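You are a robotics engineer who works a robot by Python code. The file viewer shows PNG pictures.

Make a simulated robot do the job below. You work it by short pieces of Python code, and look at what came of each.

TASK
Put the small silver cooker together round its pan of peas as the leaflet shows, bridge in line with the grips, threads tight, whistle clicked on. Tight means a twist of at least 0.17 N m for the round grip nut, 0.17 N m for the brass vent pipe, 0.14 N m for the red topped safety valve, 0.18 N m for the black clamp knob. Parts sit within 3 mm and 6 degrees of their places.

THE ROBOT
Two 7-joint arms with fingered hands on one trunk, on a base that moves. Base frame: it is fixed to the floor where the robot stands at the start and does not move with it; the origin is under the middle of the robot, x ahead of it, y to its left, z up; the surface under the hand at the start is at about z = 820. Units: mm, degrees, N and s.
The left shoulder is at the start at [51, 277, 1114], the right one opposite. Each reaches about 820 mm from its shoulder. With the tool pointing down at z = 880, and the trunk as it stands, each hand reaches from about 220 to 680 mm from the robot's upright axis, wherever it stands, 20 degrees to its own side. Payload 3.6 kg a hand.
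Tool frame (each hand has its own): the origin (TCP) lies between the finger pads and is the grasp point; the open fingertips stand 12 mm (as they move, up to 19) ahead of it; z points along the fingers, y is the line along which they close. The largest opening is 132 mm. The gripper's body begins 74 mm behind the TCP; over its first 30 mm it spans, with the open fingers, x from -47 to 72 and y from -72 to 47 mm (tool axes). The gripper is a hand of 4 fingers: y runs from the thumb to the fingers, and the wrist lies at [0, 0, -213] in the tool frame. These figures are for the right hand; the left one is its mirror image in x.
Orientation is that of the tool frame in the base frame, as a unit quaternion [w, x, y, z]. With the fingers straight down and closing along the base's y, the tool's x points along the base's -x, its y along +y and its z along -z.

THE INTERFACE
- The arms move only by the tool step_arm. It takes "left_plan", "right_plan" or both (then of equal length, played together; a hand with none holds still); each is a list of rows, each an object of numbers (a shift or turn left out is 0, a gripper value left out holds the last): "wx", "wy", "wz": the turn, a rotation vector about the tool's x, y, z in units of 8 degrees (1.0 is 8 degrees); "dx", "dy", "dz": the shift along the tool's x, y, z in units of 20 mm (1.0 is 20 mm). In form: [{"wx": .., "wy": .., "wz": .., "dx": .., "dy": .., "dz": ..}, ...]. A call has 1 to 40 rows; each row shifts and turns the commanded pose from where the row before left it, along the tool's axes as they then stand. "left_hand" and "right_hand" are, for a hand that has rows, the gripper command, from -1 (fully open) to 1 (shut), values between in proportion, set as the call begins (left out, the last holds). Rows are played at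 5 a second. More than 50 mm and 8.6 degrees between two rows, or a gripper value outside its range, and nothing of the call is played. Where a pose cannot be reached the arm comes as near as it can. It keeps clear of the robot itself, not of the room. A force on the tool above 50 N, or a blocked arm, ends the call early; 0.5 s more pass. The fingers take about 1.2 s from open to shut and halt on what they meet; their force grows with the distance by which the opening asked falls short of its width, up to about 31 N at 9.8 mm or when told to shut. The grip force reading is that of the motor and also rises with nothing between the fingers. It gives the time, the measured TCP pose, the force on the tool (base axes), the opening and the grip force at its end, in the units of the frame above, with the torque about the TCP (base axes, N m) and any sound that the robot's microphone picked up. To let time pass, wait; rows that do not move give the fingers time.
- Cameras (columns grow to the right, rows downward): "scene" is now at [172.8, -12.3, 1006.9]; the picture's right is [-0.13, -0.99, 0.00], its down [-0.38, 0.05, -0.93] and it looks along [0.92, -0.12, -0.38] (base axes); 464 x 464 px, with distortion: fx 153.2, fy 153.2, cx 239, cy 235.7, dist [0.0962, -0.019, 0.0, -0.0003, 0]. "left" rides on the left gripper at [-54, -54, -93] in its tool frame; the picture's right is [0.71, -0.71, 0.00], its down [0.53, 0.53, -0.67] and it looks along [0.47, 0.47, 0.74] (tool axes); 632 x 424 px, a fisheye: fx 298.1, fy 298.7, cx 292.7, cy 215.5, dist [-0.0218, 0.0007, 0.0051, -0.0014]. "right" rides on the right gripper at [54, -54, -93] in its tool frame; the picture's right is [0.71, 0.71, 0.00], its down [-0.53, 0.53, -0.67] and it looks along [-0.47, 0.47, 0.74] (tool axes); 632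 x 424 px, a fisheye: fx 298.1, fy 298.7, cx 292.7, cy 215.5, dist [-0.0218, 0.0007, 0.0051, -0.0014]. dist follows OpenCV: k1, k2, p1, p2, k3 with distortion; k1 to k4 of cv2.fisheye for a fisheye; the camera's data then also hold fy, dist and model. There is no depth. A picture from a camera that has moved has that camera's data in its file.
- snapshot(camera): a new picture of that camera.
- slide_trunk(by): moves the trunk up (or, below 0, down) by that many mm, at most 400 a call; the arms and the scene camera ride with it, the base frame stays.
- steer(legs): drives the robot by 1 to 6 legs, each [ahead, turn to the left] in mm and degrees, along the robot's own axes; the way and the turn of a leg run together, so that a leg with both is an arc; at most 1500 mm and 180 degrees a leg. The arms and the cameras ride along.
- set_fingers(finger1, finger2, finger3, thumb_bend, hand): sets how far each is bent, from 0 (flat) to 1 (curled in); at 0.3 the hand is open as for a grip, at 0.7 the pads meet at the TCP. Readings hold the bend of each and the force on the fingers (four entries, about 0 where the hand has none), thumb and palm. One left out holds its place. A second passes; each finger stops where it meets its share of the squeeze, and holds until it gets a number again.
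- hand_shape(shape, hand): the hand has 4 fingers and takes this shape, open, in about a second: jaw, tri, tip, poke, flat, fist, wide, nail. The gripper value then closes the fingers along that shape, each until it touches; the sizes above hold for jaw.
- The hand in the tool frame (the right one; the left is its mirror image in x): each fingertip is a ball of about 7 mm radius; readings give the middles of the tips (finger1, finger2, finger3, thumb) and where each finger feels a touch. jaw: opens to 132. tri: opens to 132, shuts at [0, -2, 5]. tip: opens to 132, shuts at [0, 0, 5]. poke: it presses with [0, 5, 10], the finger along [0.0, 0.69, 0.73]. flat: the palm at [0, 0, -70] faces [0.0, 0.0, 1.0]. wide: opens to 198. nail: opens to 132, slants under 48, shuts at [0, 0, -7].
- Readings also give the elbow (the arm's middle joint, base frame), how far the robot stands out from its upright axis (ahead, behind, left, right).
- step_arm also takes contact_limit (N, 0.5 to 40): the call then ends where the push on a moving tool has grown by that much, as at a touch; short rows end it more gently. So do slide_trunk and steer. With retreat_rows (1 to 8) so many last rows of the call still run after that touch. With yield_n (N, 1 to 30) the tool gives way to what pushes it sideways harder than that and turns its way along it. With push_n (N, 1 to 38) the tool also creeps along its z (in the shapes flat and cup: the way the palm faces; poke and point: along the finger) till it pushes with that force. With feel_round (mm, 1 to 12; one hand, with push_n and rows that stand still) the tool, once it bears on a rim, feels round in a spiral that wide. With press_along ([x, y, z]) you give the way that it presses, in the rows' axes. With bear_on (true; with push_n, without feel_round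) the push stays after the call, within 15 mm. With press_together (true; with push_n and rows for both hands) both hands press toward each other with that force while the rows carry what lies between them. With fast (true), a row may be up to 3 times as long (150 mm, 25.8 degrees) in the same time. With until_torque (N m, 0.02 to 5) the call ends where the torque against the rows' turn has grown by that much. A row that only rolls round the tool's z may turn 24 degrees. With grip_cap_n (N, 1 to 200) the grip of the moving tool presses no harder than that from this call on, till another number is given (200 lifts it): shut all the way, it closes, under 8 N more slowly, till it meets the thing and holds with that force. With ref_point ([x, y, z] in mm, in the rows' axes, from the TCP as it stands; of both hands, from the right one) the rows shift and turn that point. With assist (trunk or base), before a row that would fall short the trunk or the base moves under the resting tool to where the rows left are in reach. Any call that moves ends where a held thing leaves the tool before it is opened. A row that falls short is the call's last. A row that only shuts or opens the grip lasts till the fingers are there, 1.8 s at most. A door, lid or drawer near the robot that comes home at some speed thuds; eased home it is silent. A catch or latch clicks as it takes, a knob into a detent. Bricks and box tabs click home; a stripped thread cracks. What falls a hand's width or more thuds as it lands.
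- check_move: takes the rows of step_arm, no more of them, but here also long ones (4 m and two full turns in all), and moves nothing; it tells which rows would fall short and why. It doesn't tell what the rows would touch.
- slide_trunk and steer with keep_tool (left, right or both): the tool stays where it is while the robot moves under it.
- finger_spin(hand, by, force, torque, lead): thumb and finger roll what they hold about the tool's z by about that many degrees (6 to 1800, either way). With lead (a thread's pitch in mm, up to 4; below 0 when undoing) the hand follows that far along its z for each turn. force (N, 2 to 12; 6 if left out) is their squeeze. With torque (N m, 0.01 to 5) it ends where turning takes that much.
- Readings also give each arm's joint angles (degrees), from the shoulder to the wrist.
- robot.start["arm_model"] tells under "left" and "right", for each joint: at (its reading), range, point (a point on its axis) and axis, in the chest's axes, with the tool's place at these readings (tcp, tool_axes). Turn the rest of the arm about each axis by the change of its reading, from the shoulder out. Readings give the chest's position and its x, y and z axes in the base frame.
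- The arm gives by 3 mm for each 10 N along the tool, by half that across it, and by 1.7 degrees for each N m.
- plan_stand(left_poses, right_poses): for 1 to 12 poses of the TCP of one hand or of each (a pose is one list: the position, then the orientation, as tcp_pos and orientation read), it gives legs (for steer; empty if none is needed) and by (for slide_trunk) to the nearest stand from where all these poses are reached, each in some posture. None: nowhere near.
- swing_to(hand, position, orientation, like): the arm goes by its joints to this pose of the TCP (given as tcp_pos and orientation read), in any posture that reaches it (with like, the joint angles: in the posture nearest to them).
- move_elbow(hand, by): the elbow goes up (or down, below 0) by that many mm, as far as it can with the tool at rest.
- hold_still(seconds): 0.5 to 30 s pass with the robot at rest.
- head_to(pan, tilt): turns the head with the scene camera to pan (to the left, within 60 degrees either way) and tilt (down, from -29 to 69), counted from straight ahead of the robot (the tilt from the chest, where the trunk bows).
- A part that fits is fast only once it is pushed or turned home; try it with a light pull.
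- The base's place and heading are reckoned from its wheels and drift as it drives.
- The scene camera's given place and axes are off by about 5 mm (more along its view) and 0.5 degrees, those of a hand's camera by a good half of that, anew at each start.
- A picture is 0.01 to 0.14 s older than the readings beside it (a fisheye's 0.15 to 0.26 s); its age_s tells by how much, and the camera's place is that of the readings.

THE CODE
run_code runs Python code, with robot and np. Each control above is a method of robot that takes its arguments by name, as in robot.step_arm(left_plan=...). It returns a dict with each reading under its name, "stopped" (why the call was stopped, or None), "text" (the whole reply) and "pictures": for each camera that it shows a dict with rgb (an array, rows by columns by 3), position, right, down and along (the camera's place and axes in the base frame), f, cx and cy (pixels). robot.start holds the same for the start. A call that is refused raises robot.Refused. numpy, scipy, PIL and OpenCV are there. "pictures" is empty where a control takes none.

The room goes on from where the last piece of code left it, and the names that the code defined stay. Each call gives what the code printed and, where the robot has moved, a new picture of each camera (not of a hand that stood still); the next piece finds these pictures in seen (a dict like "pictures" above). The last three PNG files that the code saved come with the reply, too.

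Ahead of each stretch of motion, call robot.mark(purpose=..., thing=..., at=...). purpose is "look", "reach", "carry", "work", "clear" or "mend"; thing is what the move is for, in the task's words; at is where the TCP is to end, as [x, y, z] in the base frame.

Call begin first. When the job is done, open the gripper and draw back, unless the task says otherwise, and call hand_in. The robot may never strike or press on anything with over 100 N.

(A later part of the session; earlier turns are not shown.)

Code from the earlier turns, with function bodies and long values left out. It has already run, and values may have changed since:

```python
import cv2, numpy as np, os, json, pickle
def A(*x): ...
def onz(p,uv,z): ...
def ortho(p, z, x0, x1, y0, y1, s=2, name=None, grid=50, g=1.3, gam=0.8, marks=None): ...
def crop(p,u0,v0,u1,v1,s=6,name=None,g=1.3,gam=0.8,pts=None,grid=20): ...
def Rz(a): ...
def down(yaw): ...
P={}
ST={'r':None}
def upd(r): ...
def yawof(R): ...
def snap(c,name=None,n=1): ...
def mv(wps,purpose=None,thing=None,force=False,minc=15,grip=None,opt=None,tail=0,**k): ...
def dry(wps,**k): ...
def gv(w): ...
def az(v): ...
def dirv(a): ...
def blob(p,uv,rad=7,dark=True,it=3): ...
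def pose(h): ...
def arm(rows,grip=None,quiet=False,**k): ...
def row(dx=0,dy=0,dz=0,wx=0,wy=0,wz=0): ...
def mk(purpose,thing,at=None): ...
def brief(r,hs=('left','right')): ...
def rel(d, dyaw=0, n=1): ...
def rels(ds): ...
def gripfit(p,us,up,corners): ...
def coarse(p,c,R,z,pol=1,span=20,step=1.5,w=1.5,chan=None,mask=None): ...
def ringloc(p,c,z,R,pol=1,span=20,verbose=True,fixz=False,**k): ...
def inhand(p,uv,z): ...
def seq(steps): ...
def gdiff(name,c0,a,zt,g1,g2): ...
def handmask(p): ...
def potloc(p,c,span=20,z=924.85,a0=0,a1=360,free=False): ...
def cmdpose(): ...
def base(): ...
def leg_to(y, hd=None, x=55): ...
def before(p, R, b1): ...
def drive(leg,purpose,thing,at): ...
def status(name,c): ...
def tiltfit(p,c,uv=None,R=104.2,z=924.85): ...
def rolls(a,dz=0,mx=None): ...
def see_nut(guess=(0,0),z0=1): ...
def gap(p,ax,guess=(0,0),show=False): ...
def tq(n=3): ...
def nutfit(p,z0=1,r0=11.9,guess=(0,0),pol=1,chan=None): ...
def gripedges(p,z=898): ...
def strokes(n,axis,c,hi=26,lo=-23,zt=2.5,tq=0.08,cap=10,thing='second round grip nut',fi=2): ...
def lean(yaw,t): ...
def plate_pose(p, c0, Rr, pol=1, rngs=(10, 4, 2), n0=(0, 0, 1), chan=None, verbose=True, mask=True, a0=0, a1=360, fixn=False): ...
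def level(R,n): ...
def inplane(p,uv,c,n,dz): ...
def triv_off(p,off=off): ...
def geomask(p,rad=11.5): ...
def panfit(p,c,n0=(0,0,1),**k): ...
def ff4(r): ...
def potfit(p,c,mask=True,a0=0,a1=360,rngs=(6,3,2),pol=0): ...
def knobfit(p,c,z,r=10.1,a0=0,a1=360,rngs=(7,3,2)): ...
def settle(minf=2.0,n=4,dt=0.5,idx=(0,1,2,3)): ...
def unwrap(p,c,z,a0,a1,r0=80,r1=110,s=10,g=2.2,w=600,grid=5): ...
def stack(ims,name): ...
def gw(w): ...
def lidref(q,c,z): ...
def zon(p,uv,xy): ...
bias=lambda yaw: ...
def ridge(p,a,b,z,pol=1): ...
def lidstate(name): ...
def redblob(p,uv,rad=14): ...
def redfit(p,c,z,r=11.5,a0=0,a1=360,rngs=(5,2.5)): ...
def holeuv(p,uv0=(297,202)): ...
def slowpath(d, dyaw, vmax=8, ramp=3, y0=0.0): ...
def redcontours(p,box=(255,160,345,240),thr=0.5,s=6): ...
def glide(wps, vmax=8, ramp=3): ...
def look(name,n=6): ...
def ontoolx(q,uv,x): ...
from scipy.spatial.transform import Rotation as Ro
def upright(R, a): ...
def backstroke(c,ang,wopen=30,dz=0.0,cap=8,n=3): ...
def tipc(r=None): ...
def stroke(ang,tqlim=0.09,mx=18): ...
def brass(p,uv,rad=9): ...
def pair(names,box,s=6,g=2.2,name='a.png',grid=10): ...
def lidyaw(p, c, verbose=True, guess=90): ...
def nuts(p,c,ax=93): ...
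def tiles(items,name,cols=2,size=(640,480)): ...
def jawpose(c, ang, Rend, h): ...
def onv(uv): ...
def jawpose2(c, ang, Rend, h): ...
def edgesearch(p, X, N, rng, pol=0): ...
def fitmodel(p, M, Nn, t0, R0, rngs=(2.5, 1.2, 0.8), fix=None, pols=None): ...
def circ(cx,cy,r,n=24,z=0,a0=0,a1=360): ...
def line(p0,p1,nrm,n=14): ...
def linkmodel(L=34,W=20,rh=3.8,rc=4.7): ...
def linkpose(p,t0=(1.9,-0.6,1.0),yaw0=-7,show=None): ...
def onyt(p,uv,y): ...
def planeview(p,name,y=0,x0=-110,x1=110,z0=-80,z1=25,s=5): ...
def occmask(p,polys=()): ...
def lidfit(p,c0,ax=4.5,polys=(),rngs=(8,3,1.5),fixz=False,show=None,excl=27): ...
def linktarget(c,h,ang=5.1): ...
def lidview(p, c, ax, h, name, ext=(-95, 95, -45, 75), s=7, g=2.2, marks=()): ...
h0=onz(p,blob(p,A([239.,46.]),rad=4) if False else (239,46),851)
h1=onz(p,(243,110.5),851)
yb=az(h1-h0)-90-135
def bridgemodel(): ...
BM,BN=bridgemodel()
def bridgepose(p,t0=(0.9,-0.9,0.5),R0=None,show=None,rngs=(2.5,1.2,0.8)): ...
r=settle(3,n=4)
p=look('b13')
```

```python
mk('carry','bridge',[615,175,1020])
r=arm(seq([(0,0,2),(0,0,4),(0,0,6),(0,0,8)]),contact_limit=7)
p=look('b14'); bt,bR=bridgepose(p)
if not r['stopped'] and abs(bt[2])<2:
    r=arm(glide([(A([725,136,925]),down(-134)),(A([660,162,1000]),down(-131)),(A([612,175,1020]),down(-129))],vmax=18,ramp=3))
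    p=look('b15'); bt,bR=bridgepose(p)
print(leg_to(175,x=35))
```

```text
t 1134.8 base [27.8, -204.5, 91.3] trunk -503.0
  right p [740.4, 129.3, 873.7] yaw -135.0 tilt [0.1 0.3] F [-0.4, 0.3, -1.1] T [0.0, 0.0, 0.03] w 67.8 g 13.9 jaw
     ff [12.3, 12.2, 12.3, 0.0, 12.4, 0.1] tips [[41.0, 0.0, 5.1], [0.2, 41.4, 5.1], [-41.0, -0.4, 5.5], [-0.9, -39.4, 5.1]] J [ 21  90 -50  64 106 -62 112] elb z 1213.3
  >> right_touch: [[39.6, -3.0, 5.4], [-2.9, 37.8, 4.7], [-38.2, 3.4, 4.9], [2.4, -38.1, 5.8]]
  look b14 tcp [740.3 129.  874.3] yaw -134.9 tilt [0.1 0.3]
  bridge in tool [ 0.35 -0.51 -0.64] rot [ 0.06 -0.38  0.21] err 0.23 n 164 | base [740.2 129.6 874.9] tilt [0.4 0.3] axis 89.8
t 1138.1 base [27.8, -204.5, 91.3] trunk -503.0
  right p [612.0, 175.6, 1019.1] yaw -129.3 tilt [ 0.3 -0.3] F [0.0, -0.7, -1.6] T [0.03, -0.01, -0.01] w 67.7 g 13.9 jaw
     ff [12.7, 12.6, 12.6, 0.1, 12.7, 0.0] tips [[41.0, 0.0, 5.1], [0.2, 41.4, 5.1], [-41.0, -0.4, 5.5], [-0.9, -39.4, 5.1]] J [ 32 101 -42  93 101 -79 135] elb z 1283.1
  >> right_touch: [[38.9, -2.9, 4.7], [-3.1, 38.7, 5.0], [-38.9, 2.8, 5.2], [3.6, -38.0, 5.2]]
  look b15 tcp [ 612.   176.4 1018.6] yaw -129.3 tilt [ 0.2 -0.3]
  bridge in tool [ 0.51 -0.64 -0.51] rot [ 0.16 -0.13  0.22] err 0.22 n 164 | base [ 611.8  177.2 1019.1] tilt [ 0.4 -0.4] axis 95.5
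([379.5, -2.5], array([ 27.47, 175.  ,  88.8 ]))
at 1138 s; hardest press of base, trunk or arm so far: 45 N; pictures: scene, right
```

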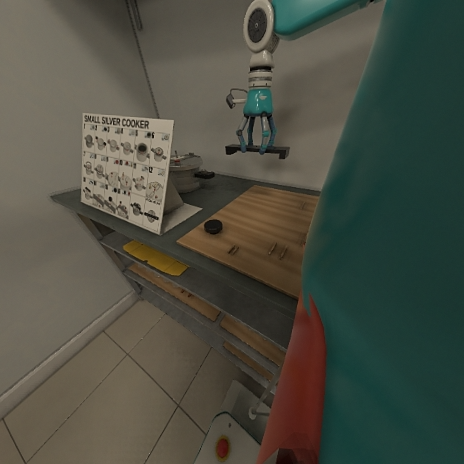

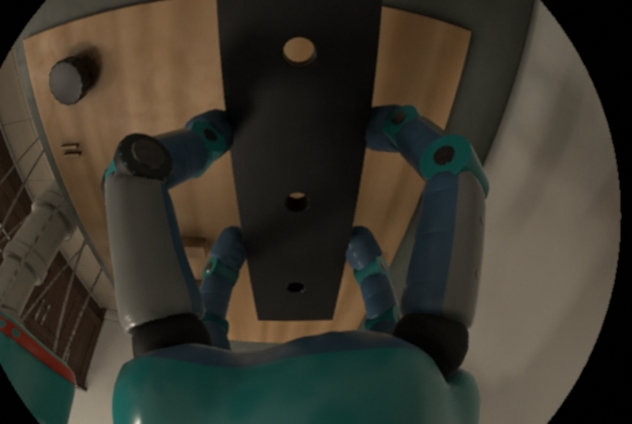

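```python
r=drive([392,-1.2],'carry','bridge',[615,555,1019])
upd(robot.hold_still(seconds=0.5)); p=look('b16'); bt,bR=bridgepose(p)
ortho(p,938.5,470,770,420,720,s=3.5,name='a.png',grid=20,g=2.2)
```

```text
t 1140.8 base [16.8, 183.0, 90.1] trunk -501.0
  right p [610.9, 550.6, 1018.0] yaw -130.1 tilt [ 0.2 -0.1] F [0.2, -0.3, -1.9] T [-0.03, -0.02, 0.0] w 67.7 g 14.3 jaw
     ff [12.8, 12.6, 12.7, 0.0, 12.7, 0.0] tips [[41.0, 0.0, 5.1], [0.2, 41.4, 5.1], [-41.0, -0.4, 5.5], [-0.9, -39.4, 5.1]] J [ 32 101 -42  93 101 -78 135] elb z 1284.1
  >> right_touch: [[39.7, -3.3, 4.6], [-2.8, 38.0, 4.9], [-38.3, 3.1, 4.4], [2.9, -37.7, 5.0]]
  look b16 tcp [ 610.3  548.4 1017.4] yaw -130.1 tilt [ 0.1 -0.1]
  bridge in tool [ 0.53 -0.55 -0.6 ] rot [0.09 0.44 0.21] err 0.22 n 163 | base [ 610.2  549.1 1018. ] tilt [-0.3 -0.2] axis 94.7
at 1141 s; hardest press of base, trunk or arm so far: 45 N; pictures: scene, right, left, a.png
```

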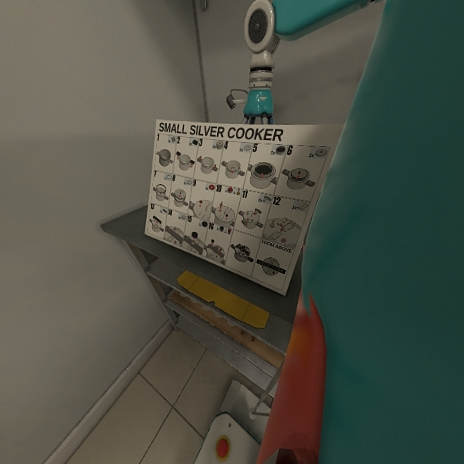

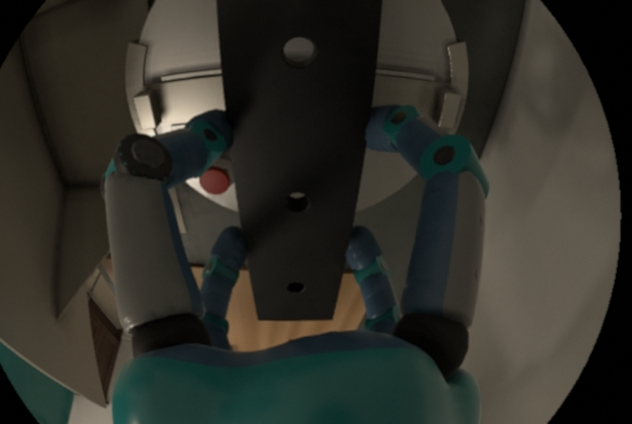

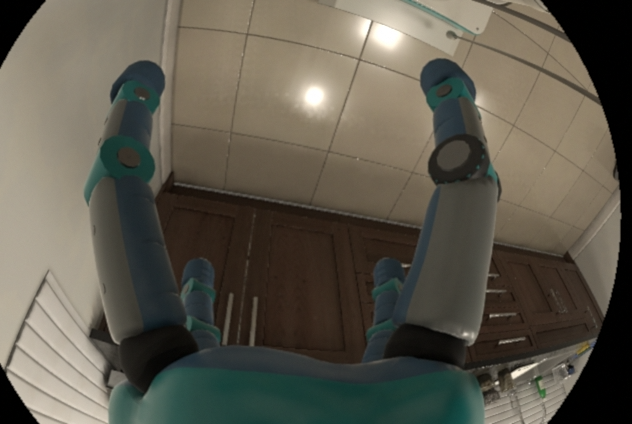

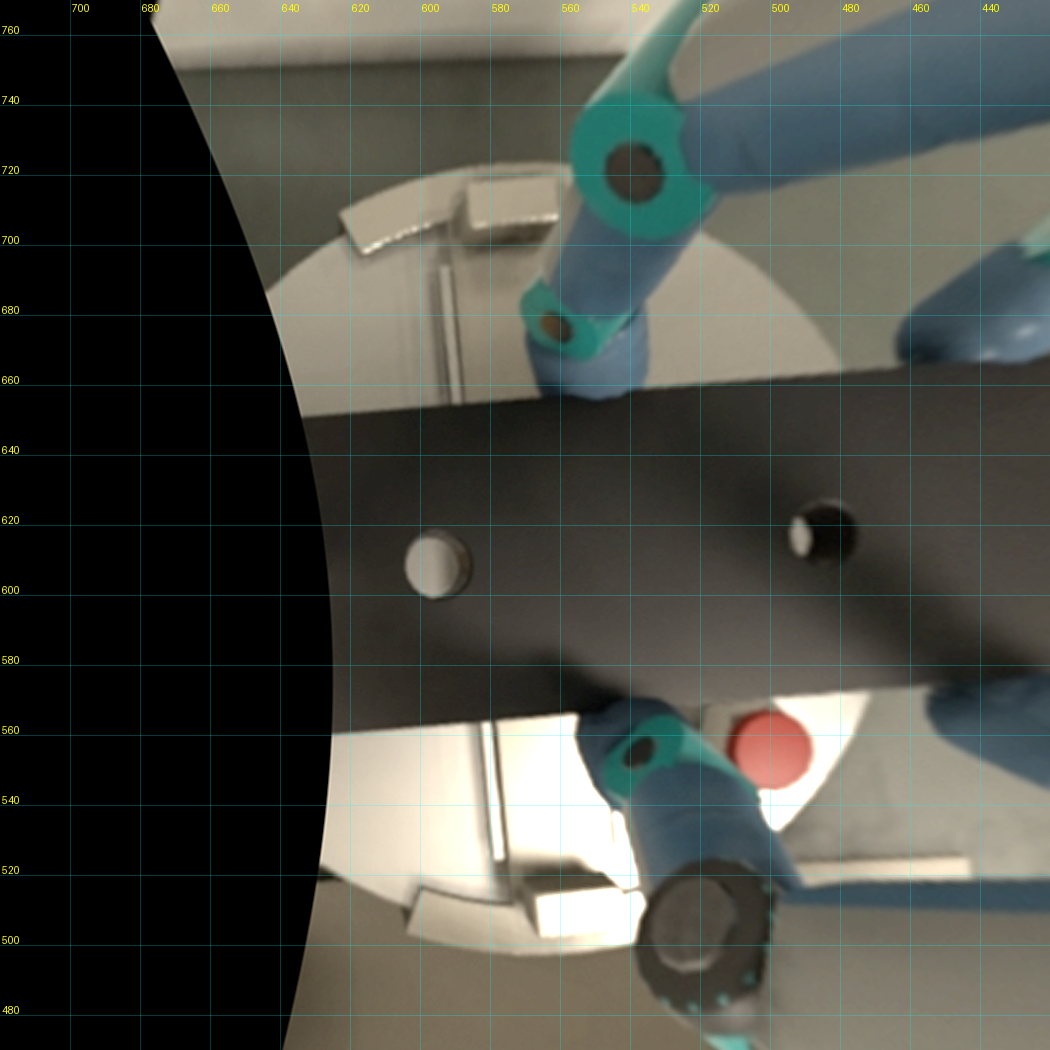

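```python
BPOLY=[[(212,0),(385,0),(337,325),(254,325)],[(108,130),(175,130),(218,345),(112,350)],[(420,135),(492,135),(472,345),(392,345)],[(100,345),(490,345),(490,423),(100,423)]]
c=lidfit(p,A([610,568,935.5]),ax=5.1,polys=BPOLY,rngs=(6,2,1.2),show='a.png')
lidview(p,c,5.1,3.5,'b.png',ext=(-120,120,-70,75),s=5)
def bridgetarget(c,h,ang=95.1):
    # h: height of the bar's top above the lid
    Rt=down(ang-90)@bR.T
    return c+A([0,0,h])-Rt@bt,Rt
pj,Rj=bridgetarget(c,42+10+6); print(pj,yawof(Rj))
```

```text
lid [611.   568.42 934.58] n 35 med 0.17 | in tool [ 15.81 -12.54  82.82]
[611.08 567.67 991.98] -129.6917206280558
at 1141 s; hardest press of base, trunk or arm so far: 45 N; pictures: a.png, b.png
```

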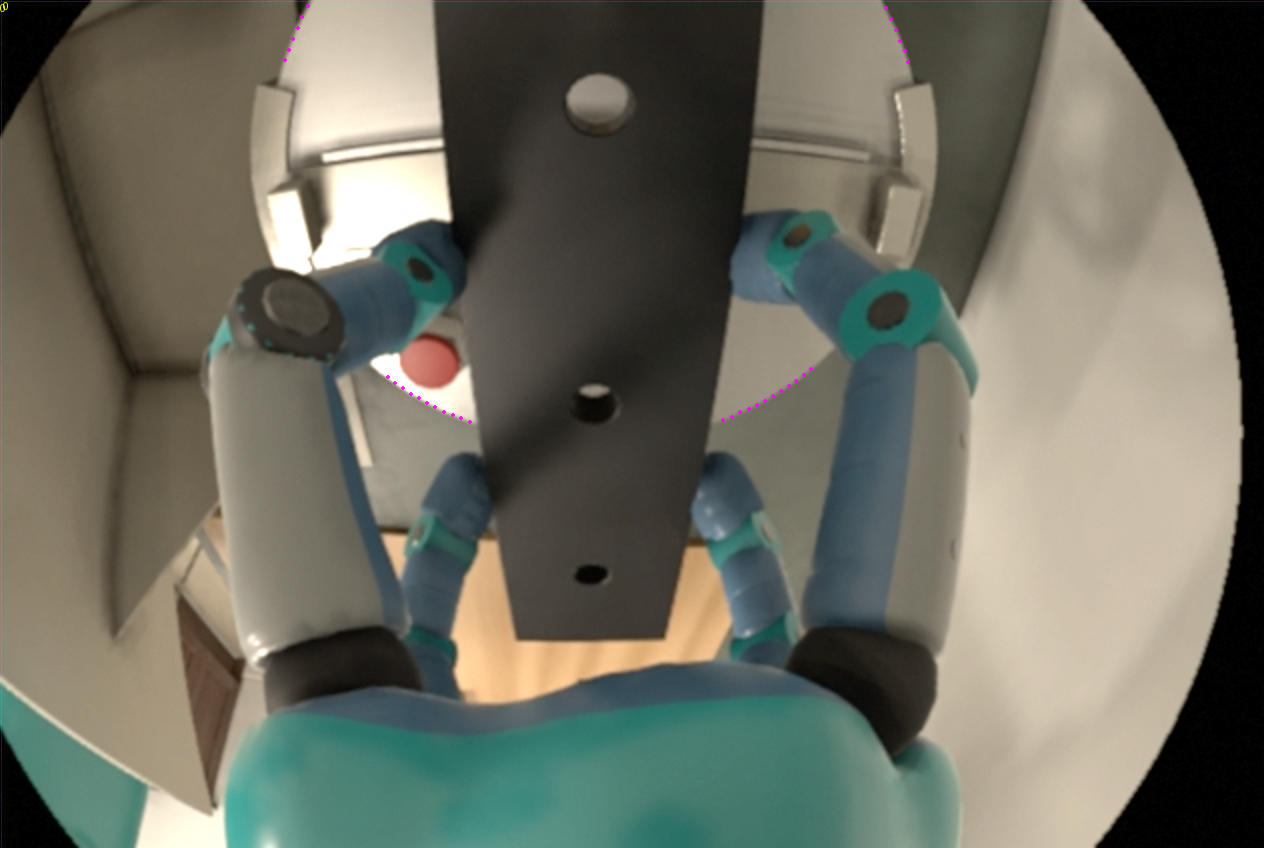

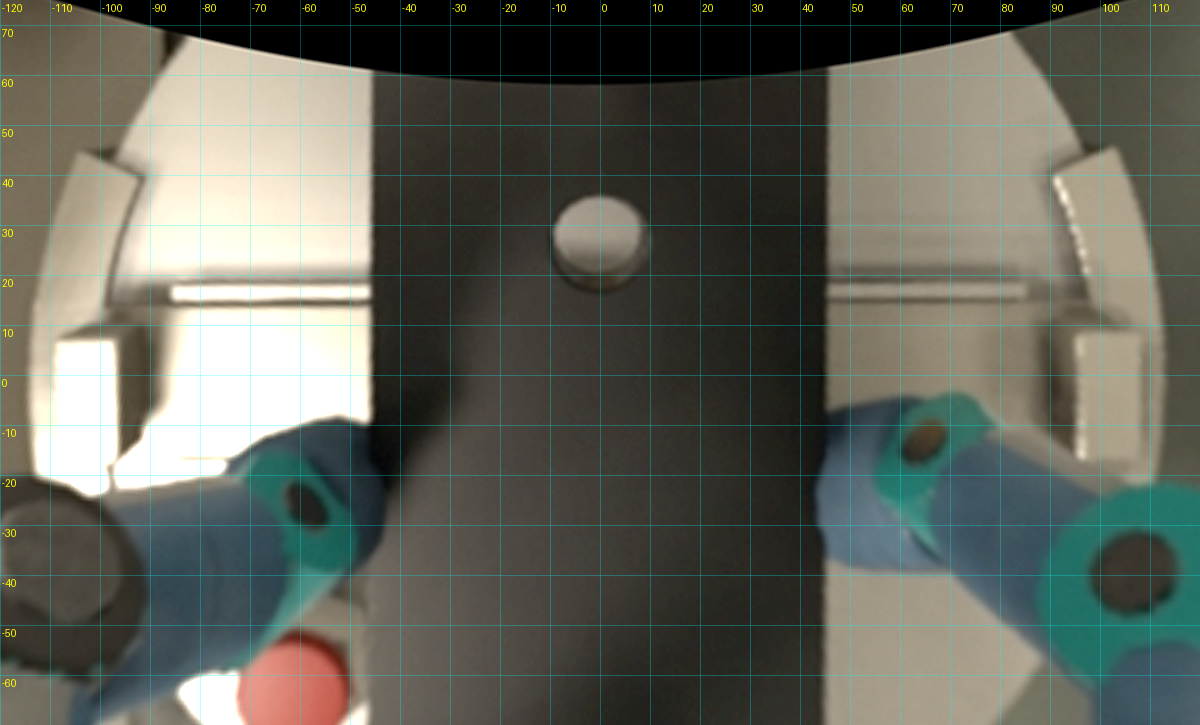

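```python
c=A([610.7,568.0,934.6])
pj,Rj=bridgetarget(c,58,95.3)
mk('carry','bridge',pj)
r=arm(glide([(pj+A([0,0,14]),Rj),(pj,Rj)],vmax=8,ramp=2)+[row()]*2,quiet=True)
p=look('b17'); bt,bR=bridgepose(p)
c=lidfit(p,c,ax=5.3,polys=BPOLY,rngs=(3,1.5,1.2))
pj,Rj=bridgetarget(c,58,95.3); print('err',(pj-p['tp']).round(2))
lidview(p,c,5.3,3.5,'b.png',ext=(-120,120,-70,75),s=5)
lidview(p,c,5.3,40,'a.png',ext=(-15,15,45,75),s=25,g=3,marks=[(0,60,4)])
```

```text
look b17 tcp [612.4 567.5 992.6] yaw -129.6 tilt [0.5 0.1]
  bridge in tool [ 0.02 -0.46 -0.46] rot [ 0.07 -2.11  0.21] err 0.24 n 164 | base [612.1 567.8 993.1] tilt [2.6 0.2] axis 95.2
  lid [612.12 568.95 935.09] n 31 med 0.11 | in tool [ 0.56 -1.42 57.54]
err [ 0.05  1.13 -0.02]
at 1143 s; hardest press of base, trunk or arm so far: 45 N; pictures: scene, right, b.png, a.png
```

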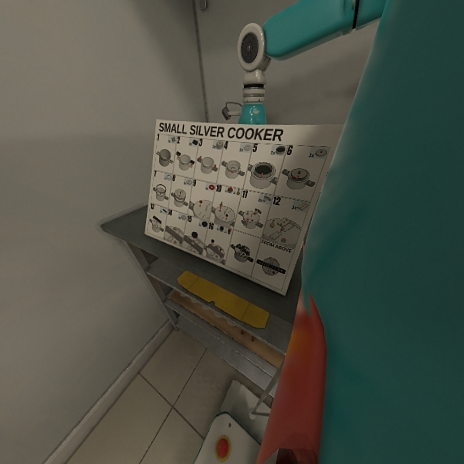

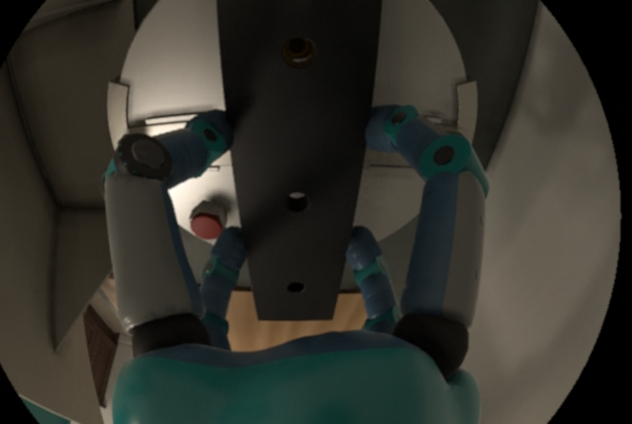

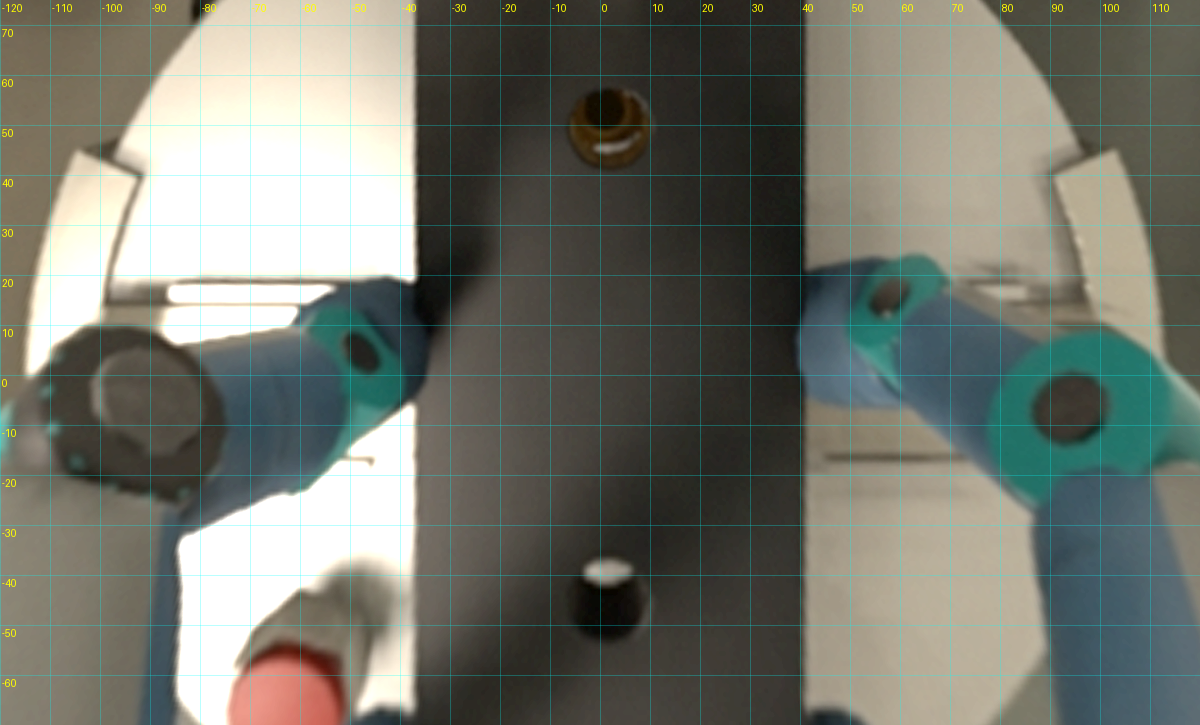

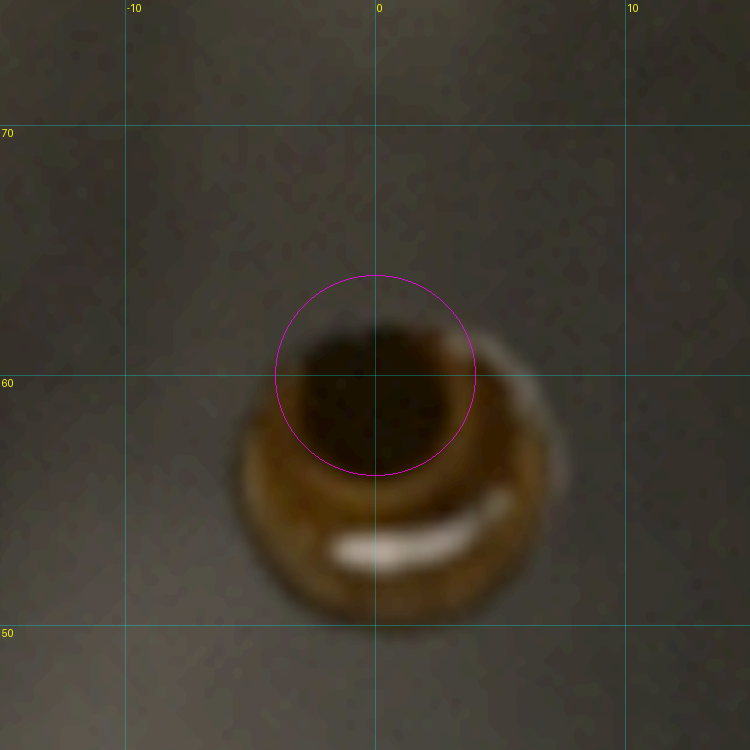

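```python
def bridgepose(p,t0=(0.4,-0.5,-0.6),rngs=(1.5,1.0,0.8)):
    R0=Rz(-135)@Ro.from_rotvec(np.radians([0.05,-0.3,0.22])).as_matrix()
    t,R,e,n=fitmodel(p,BM,BN,p['tp']+p['tR']@A(t0),p['tR']@R0,rngs=rngs,fix=[1])
    tt=p['tR'].T@(t-p['tp']); Rt=p['tR'].T@R
    print('  bridge in tool',tt.round(2),'rot',np.degrees(Ro.from_matrix(Rz(-135).T@Rt).as_rotvec()).round(2),'err %.2f n %d'%(e,n),'| base',t.round(1),'tilt',(R[:2,2]*57.3).round(1),'axis %.1f'%az(R[:,1]))
    return tt,Rt
bt,bR=bridgepose(p)
def uvh(X,c,ax): d=X-c; return A([d@dirv(ax),d@dirv(ax+90),d[2]]).round(2)
print('camera',uvh(p['position'],c,5.3))
for y in (0,60): print('hole bottom',uvh(p['tp']+p['tR']@(bt+bR@A([0,y,10.])),c,5.3))
```

```text
bridge in tool [ 0.16 -0.3  -0.51] rot [ 0.1  -0.3   0.19] err 0.23 n 163 | base [612.3 567.8 993.1] tilt [0.8 0. ] axis 95.2
camera [ -2.7   76.28 152.7 ]
hole bottom [ 0.18 -1.14 48.05]
hole bottom [ 0.28 58.86 48.01]
at 1143 s; hardest press of base, trunk or arm so far: 45 N; pictures: none, as the robot has not moved
```

```python
mk('carry','bridge',[612,568,959])
r=arm(seq([(-0.5,0.4,-1.5),(0,0,-1.5)]+[(0,0,-1.2)]*11),contact_limit=2.5)
p=look('b18'); bt,bR=bridgepose(p)
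c=lidfit(p,c,ax=5.3,polys=BPOLY,rngs=(3,1.5,1.2))
for y in (0,60): print('hole bottom',uvh(p['tp']+p['tR']@(bt+bR@A([0,y,10.])),c,5.3))
crop(p,240,10,360,230,s=5,name='a.png',g=3,grid=1000)
```

```text
t 1146.6 base [23.8, 180.2, 90.6] trunk -501.0
  right p [610.5, 566.8, 975.6] yaw -129.6 tilt [0.5 0.1] F [0.5, -0.4, -0.3] T [-0.01, 0.02, 0.01] w 67.7 g 13.9 jaw
     ff [12.7, 13.0, 13.0, 0.0, 12.8, 0.1] tips [[41.0, 0.0, 5.1], [0.2, 41.4, 5.1], [-41.0, -0.4, 5.5], [-0.9, -39.4, 5.1]] J [ 32  94 -43  89  96 -77 135] elb z 1252.0
  >> right_touch: [[39.5, -3.1, 5.3], [-2.5, 37.5, 5.5], [-38.3, 3.1, 5.1], [2.5, -38.8, 4.6]]
  look b18 tcp [611.1 567.1 975.5] yaw -129.6 tilt [0.5 0.1]
  bridge in tool [ 0.08 -0.29 -0.52] rot [ 0.1  -0.3   0.18] err 0.28 n 163 | base [611.  567.3 976.1] tilt [0.8 0. ] axis 95.2
  lid [612.11 568.36 934.22] n 28 med 0.10 | in tool [ 1.29 -0.3  41.34]
hole bottom [-1.1  -0.92 31.85]
hole bottom [-1.04 59.08 31.8 ]
at 1147 s; hardest press of base, trunk or arm so far: 45 N; pictures: scene, right, a.png
```

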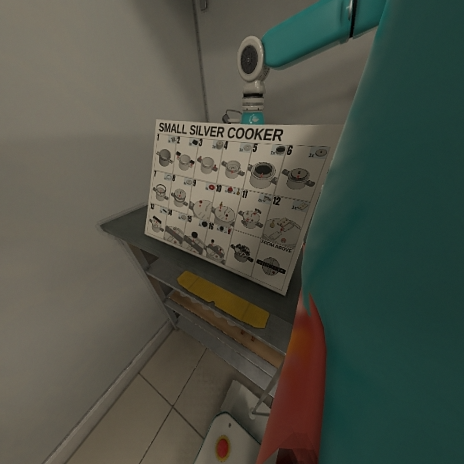

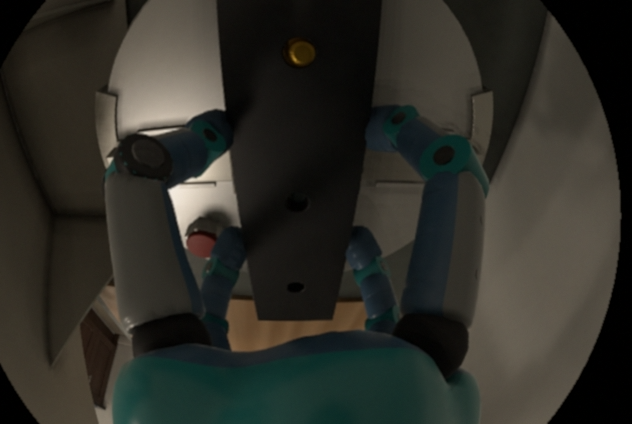

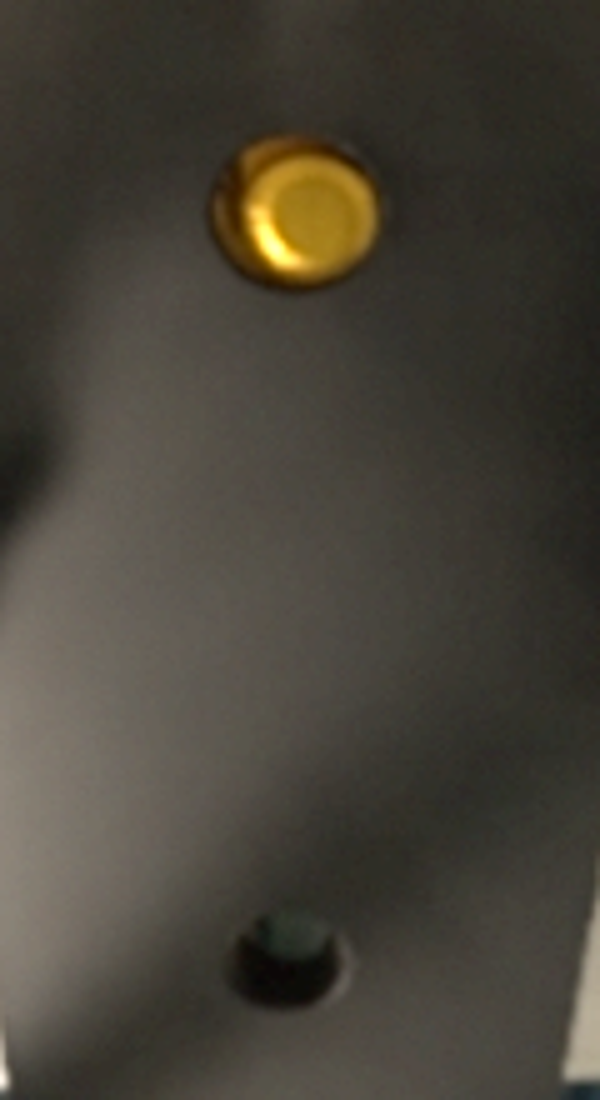

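```python
r=arm(seq([(0.4,0.1,-2),(0.3,0,-3),(0,0,-3),(0,0,-3),(0,0,-2.5)]+[(0,0,-1.0)]*9),contact_limit=3)
r=upd(robot.hold_still(seconds=0.5)); print(r['right_mean force'],r['right_torque'])
p=look('b19'); bt,bR=bridgepose(p)
c=lidfit(p,c,ax=5.3,polys=BPOLY,rngs=(3,1.5,1.2))
for y in (0,60): print('hole top',uvh(p['tp']+p['tR']@(bt+bR@A([0,y,0.])),c,5.3))
crop(p,240,10,360,230,s=5,name='a.png',g=3,grid=1000)
```

```text
t 1149.7 base [23.8, 180.2, 90.6] trunk -501.0
  right p [611.5, 568.5, 956.7] yaw -129.6 tilt [0.5 0.2] F [-0.3, -1.0, 0.9] T [0.07, 0.05, 0.03] w 67.7 g 14.4 jaw
     ff [13.2, 13.6, 13.4, 0.0, 13.2, 0.0] tips [[41.0, 0.0, 5.1], [0.2, 41.4, 5.1], [-41.0, -0.4, 5.5], [-0.9, -39.4, 5.1]] J [ 31  92 -44  88  94 -75 135] elb z 1240.8
  >> right_touch: [[39.0, -2.8, 4.6], [-2.9, 37.6, 5.4], [-38.4, 3.1, 4.2], [2.7, -37.8, 5.4]]
  >> stopped in row 13 (right hand): the force on the tool changed by as much as was asked; the commanded pose now lies on the row's line, as far along as the tool got
[0.2, -0.96, 1.45] [0.0, 0.07, 0.0]
  look b19 tcp [612.  568.1 957.3] yaw -129.6 tilt [0.5 0.2]
  bridge in tool [ 0.26 -0.43 -0.7 ] rot [ 0.03 -0.3   0.19] err 0.26 n 163 | base [611.8 568.5 958. ] tilt [0.8 0.2] axis 95.2
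  lid [611.96 568.33 934.15] n 30 med 0.10 | in tool [-0.   -0.29 23.19]
hole top [-0.13  0.22 23.89]
hole top [-0.05 60.22 24.03]
at 1150 s; hardest press of base, trunk or arm so far: 45 N; pictures: scene, right, a.png
```

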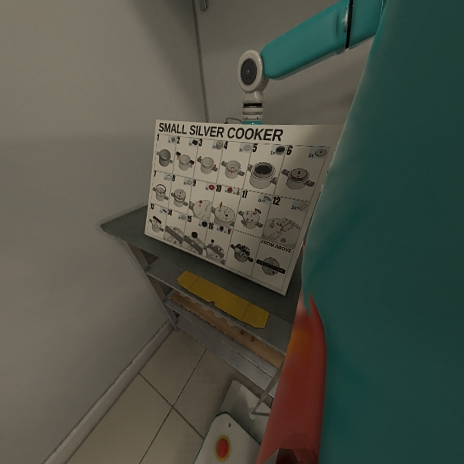

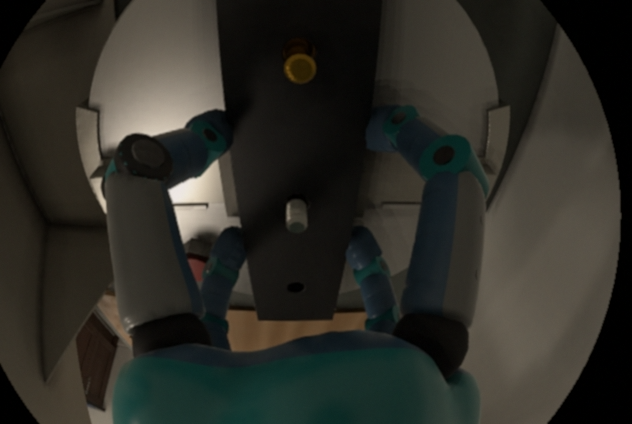

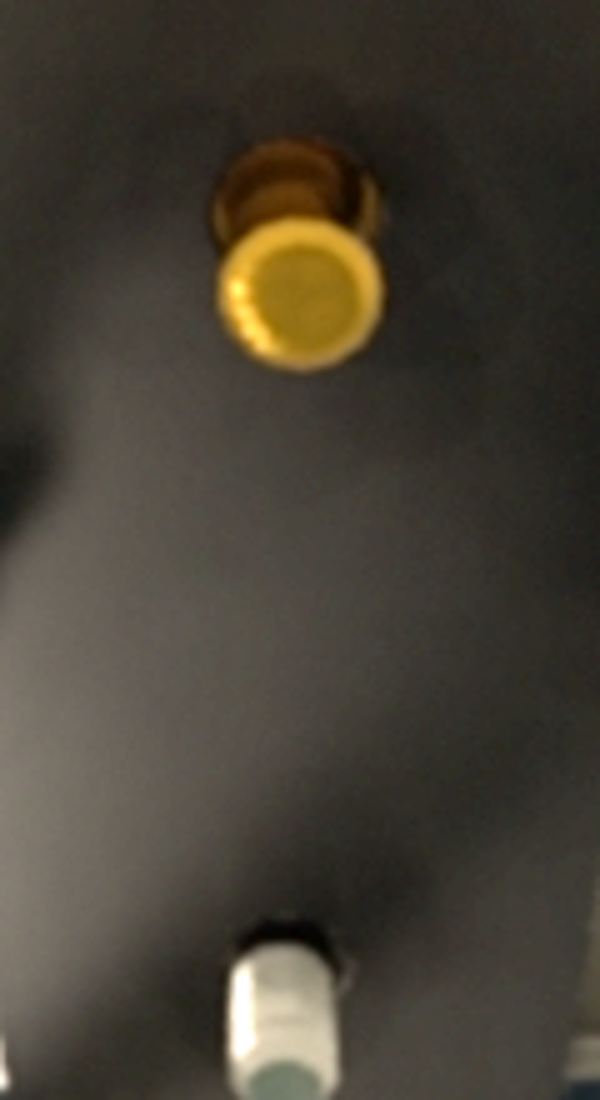

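```python
mk('clear','bridge',[700,530,1012])
r=arm([row(dz=-0.4),row(),row()],grip=gv(86),quiet=True); print(r['stopped'],ff4(r),r['right_width'])
p0,R0=pose('right')
r=arm(glide([(p0+A([0,0,40]),R0),(A([645,555,1010]),down(-132)),(A([700,525,1012]),down(-140))],vmax=14,ramp=2)+[row()]*2)
p=look('b20')
crop(p,0,0,632,424,s=2,name='a.png',g=2.0,grid=1000)
ortho(P['k0'],831,700,820,-190,-50,s=7,name='b.png',grid=10,g=1.5)
ortho(P['j0'],831,700,820,-190,-50,s=7,name='c.png',grid=10,g=1.5)
```

```text
None [0.  0.  0.1 0. ] 86.1
t 1154.8 base [23.8, 180.2, 90.6] trunk -501.0
  right p [699.0, 523.7, 1013.3] yaw -139.8 tilt [-0.2 -0.1] F [-0.9, 0.2, -0.3] T [-0.02, 0.0, -0.01] w 86.1 g 0.1 jaw
     ff [0.1, 0.0, 0.0, 0.0, 0.0, 0.0] tips [[50.0, -1.0, 5.2], [1.1, 50.1, 4.8], [-50.8, -0.2, 5.4], [-0.4, -49.6, 5.4]] J [ 26 102 -42  78 107 -77 126] elb z 1286.0
  >> left_mean force: [0.04, -0.19, -0.29]
  >> right_mean force: [-0.7, -0.19, -0.04]
  look b20 tcp [ 697.7  523.7 1013.6] yaw -139.7 tilt [-0.2 -0.1]
at 1155 s; hardest press of base, trunk or arm so far: 45 N; pictures: scene, right, a.png, b.png, c.png
```

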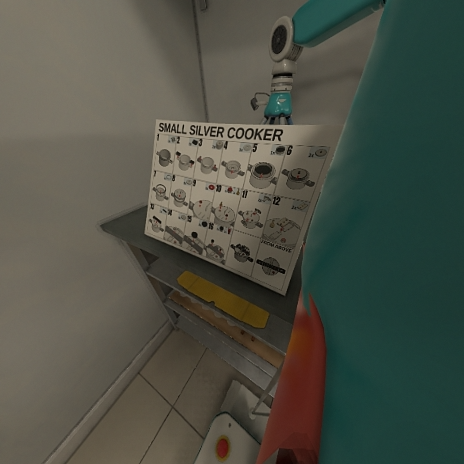

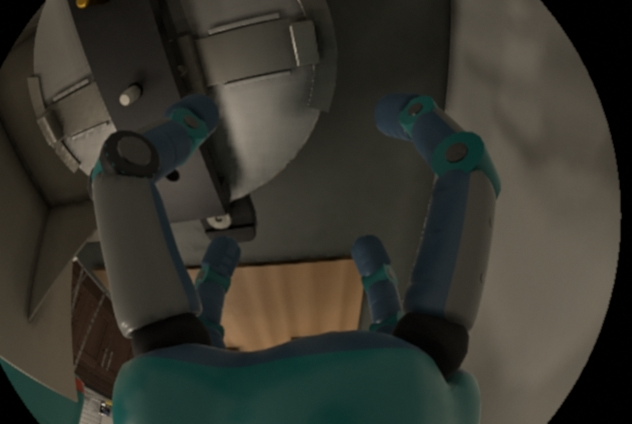

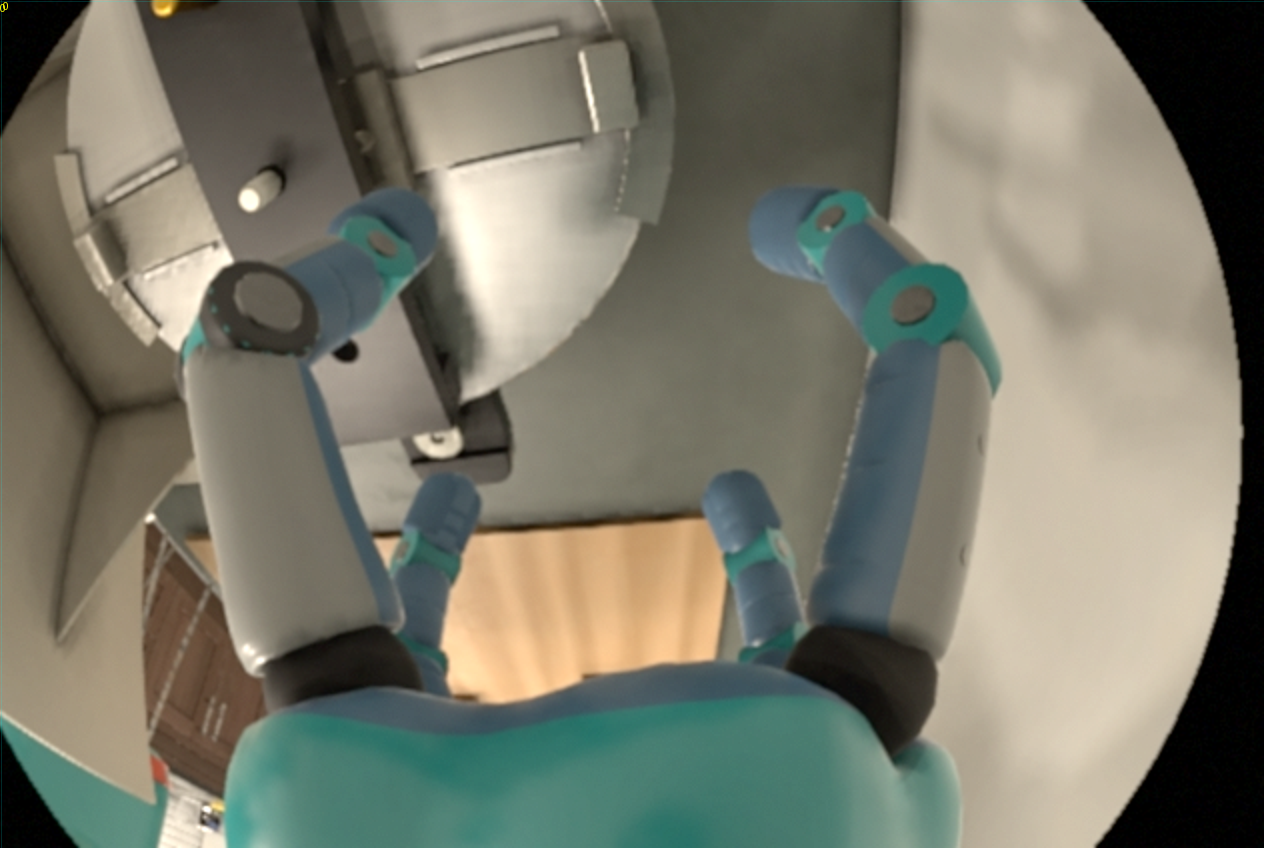

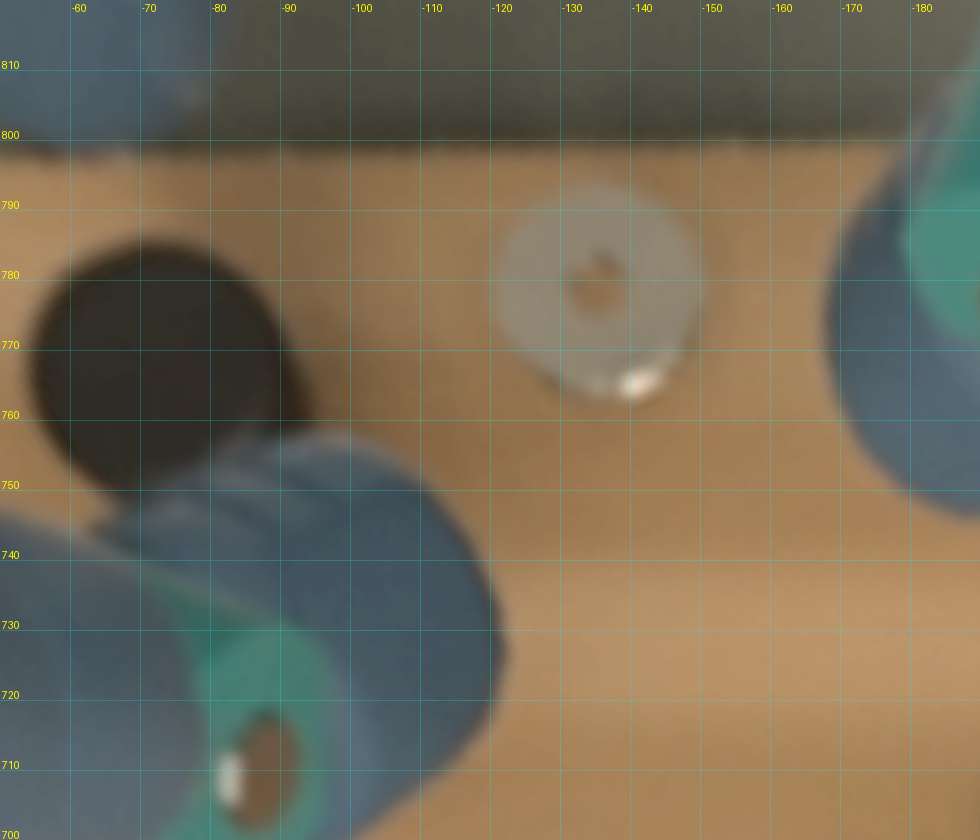

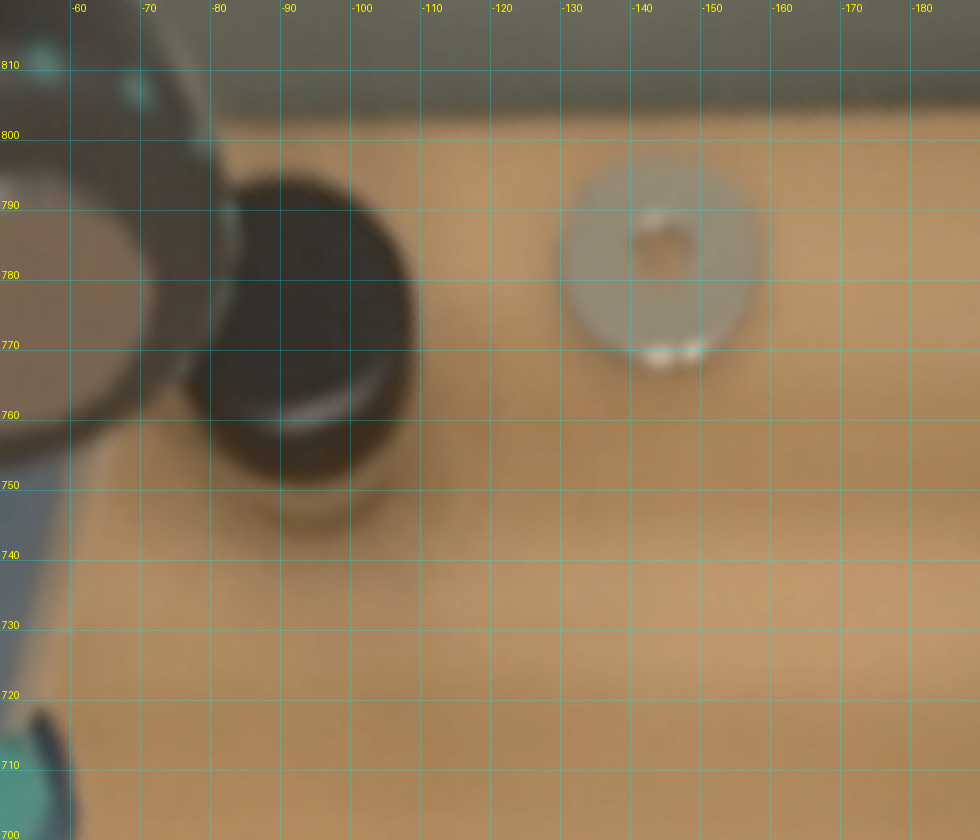

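```python
leg,e=leg_to(-470,x=40); print(leg,e)
r=drive(leg,'reach','steel washer',[710,-125,1012])
r=upd(robot.hand_shape(shape='nail',hand='right'))
p=look('sw0'); s=snap('scene','s19',6)
ortho(p,831,660,830,-220,-20,s=5,name='a.png',grid=10,g=1.4)
```

```text
[-650.2, 0.6000000000000085] [  34.01 -469.92   91.2 ]
t 1158.7 base [34.4, -458.2, 92.7] trunk -501.0
  right p [697.2, -86.6, 1013.8] yaw -137.4 tilt [-0.1 -0.1] F [0.5, -0.1, -0.8] T [-0.01, -0.03, 0.02] w 86.1 g 0.1 jaw
     ff [0.1, 0.1, 0.0, 0.0, 0.0, 0.0] tips [[50.0, -1.0, 5.2], [1.1, 50.1, 4.8], [-50.8, -0.2, 5.4], [-0.4, -49.6, 5.4]] J [ 26 102 -42  78 106 -77 126] elb z 1288.1
  look sw0 tcp [ 697.2  -86.3 1012.6] yaw -137.4 tilt [-0.1 -0.1]
at 1160 s; hardest press of base, trunk or arm so far: 45 N; pictures: scene, right, left, a.png
```

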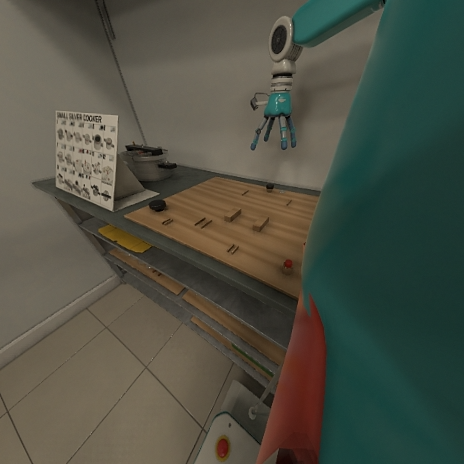

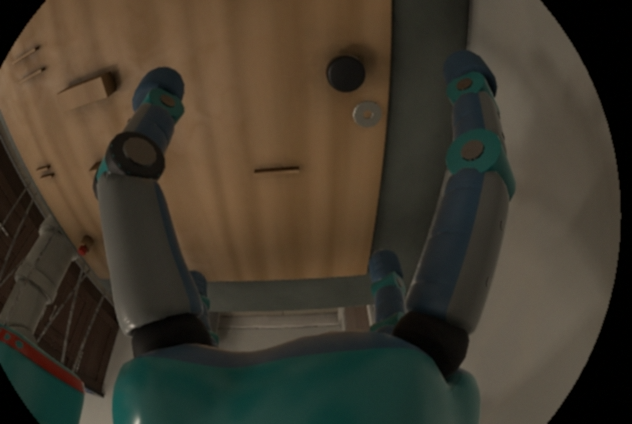

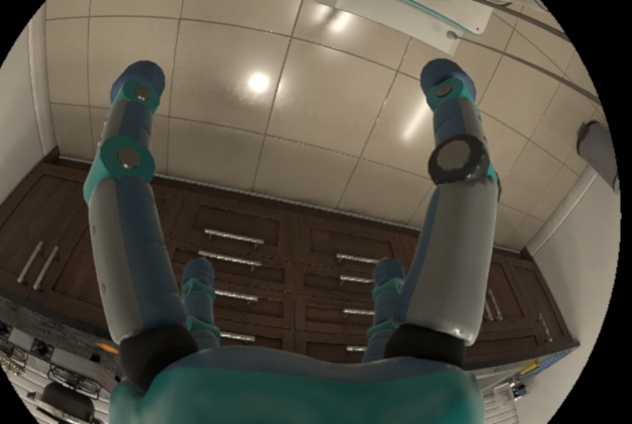

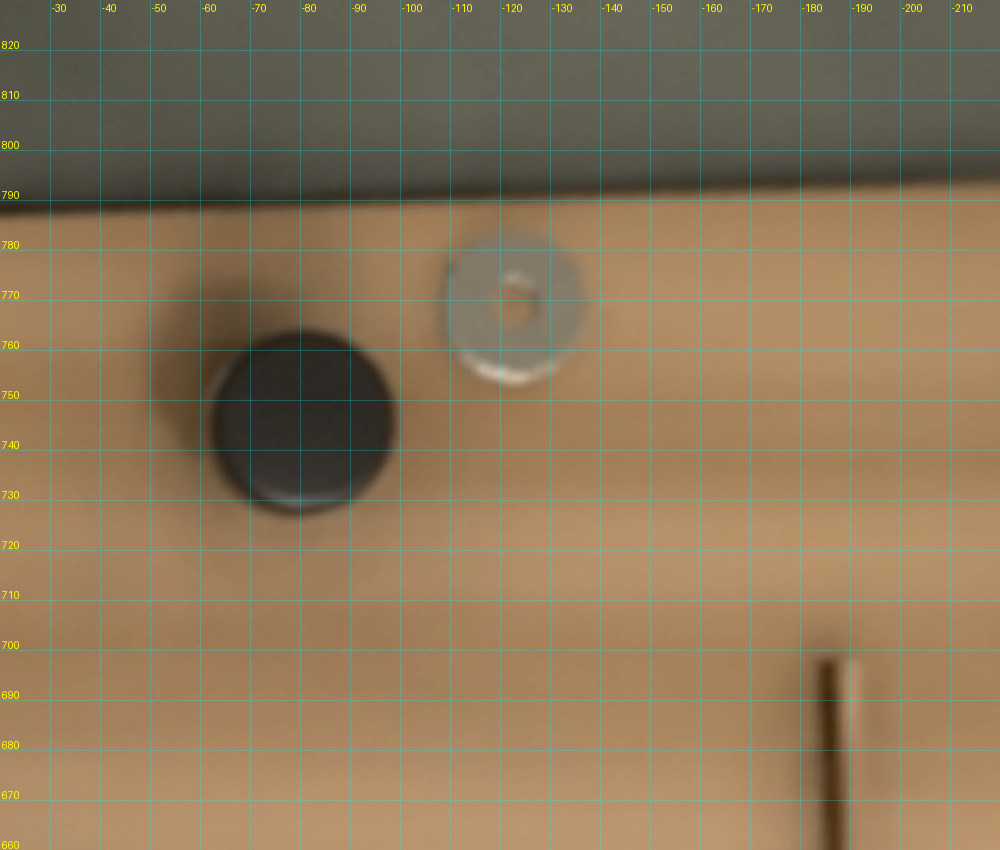

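```python
print([onz(p,uv,821).round(0) for uv in [(470,5),(469,35),(432,285)]])
print(ST['r']['right_fingertips'])
ortho(p,821,760,920,-300,-20,s=3,name='a.png',grid=20,g=1.6)
print(dry([(A([745,-112,950]),down(-60)),(A([769,-122,880]),down(-17))]))
for k in ['w1','w2','w3','w7','w8','w9','w10']:
    if k in P: print(k,P[k]['tp'].round(1),yawof(P[k]['tR']).round(1) if hasattr(yawof(P[k]['tR']),'round') else yawof(P[k]['tR']))
```

```text
[array([875.,   6., 821.]), array([877., -28., 821.]), array([ 940., -450.,  821.])]
[[91.8, 0.8, -6.3], [-0.1, 72.9, 4.9], [-92.6, 0.2, -7.0], [0.1, -72.5, 5.6]]
clear: shelf 143 leaflet arm 369 hand 321 | elbow z 1200..1284 end [ 618. -345. 1200.] J [ 17.  87. -42.  56. 104. -67. -11.] err 0.0
every row is in reach
None
Traceback (most recent call last):
  File "code378", line 6, in <module>
    if k in P: print(k,P[k]['tp'].round(1),yawof(P[k]['tR']).round(1) if hasattr(yawof(P[k]['tR']),'round') else yawof(P[k]['tR']))
                       ~~~~^^^^^^
KeyError: 'tp'
at 1160 s; hardest press of base, trunk or arm so far: 45 N; pictures: scene, a.png
```

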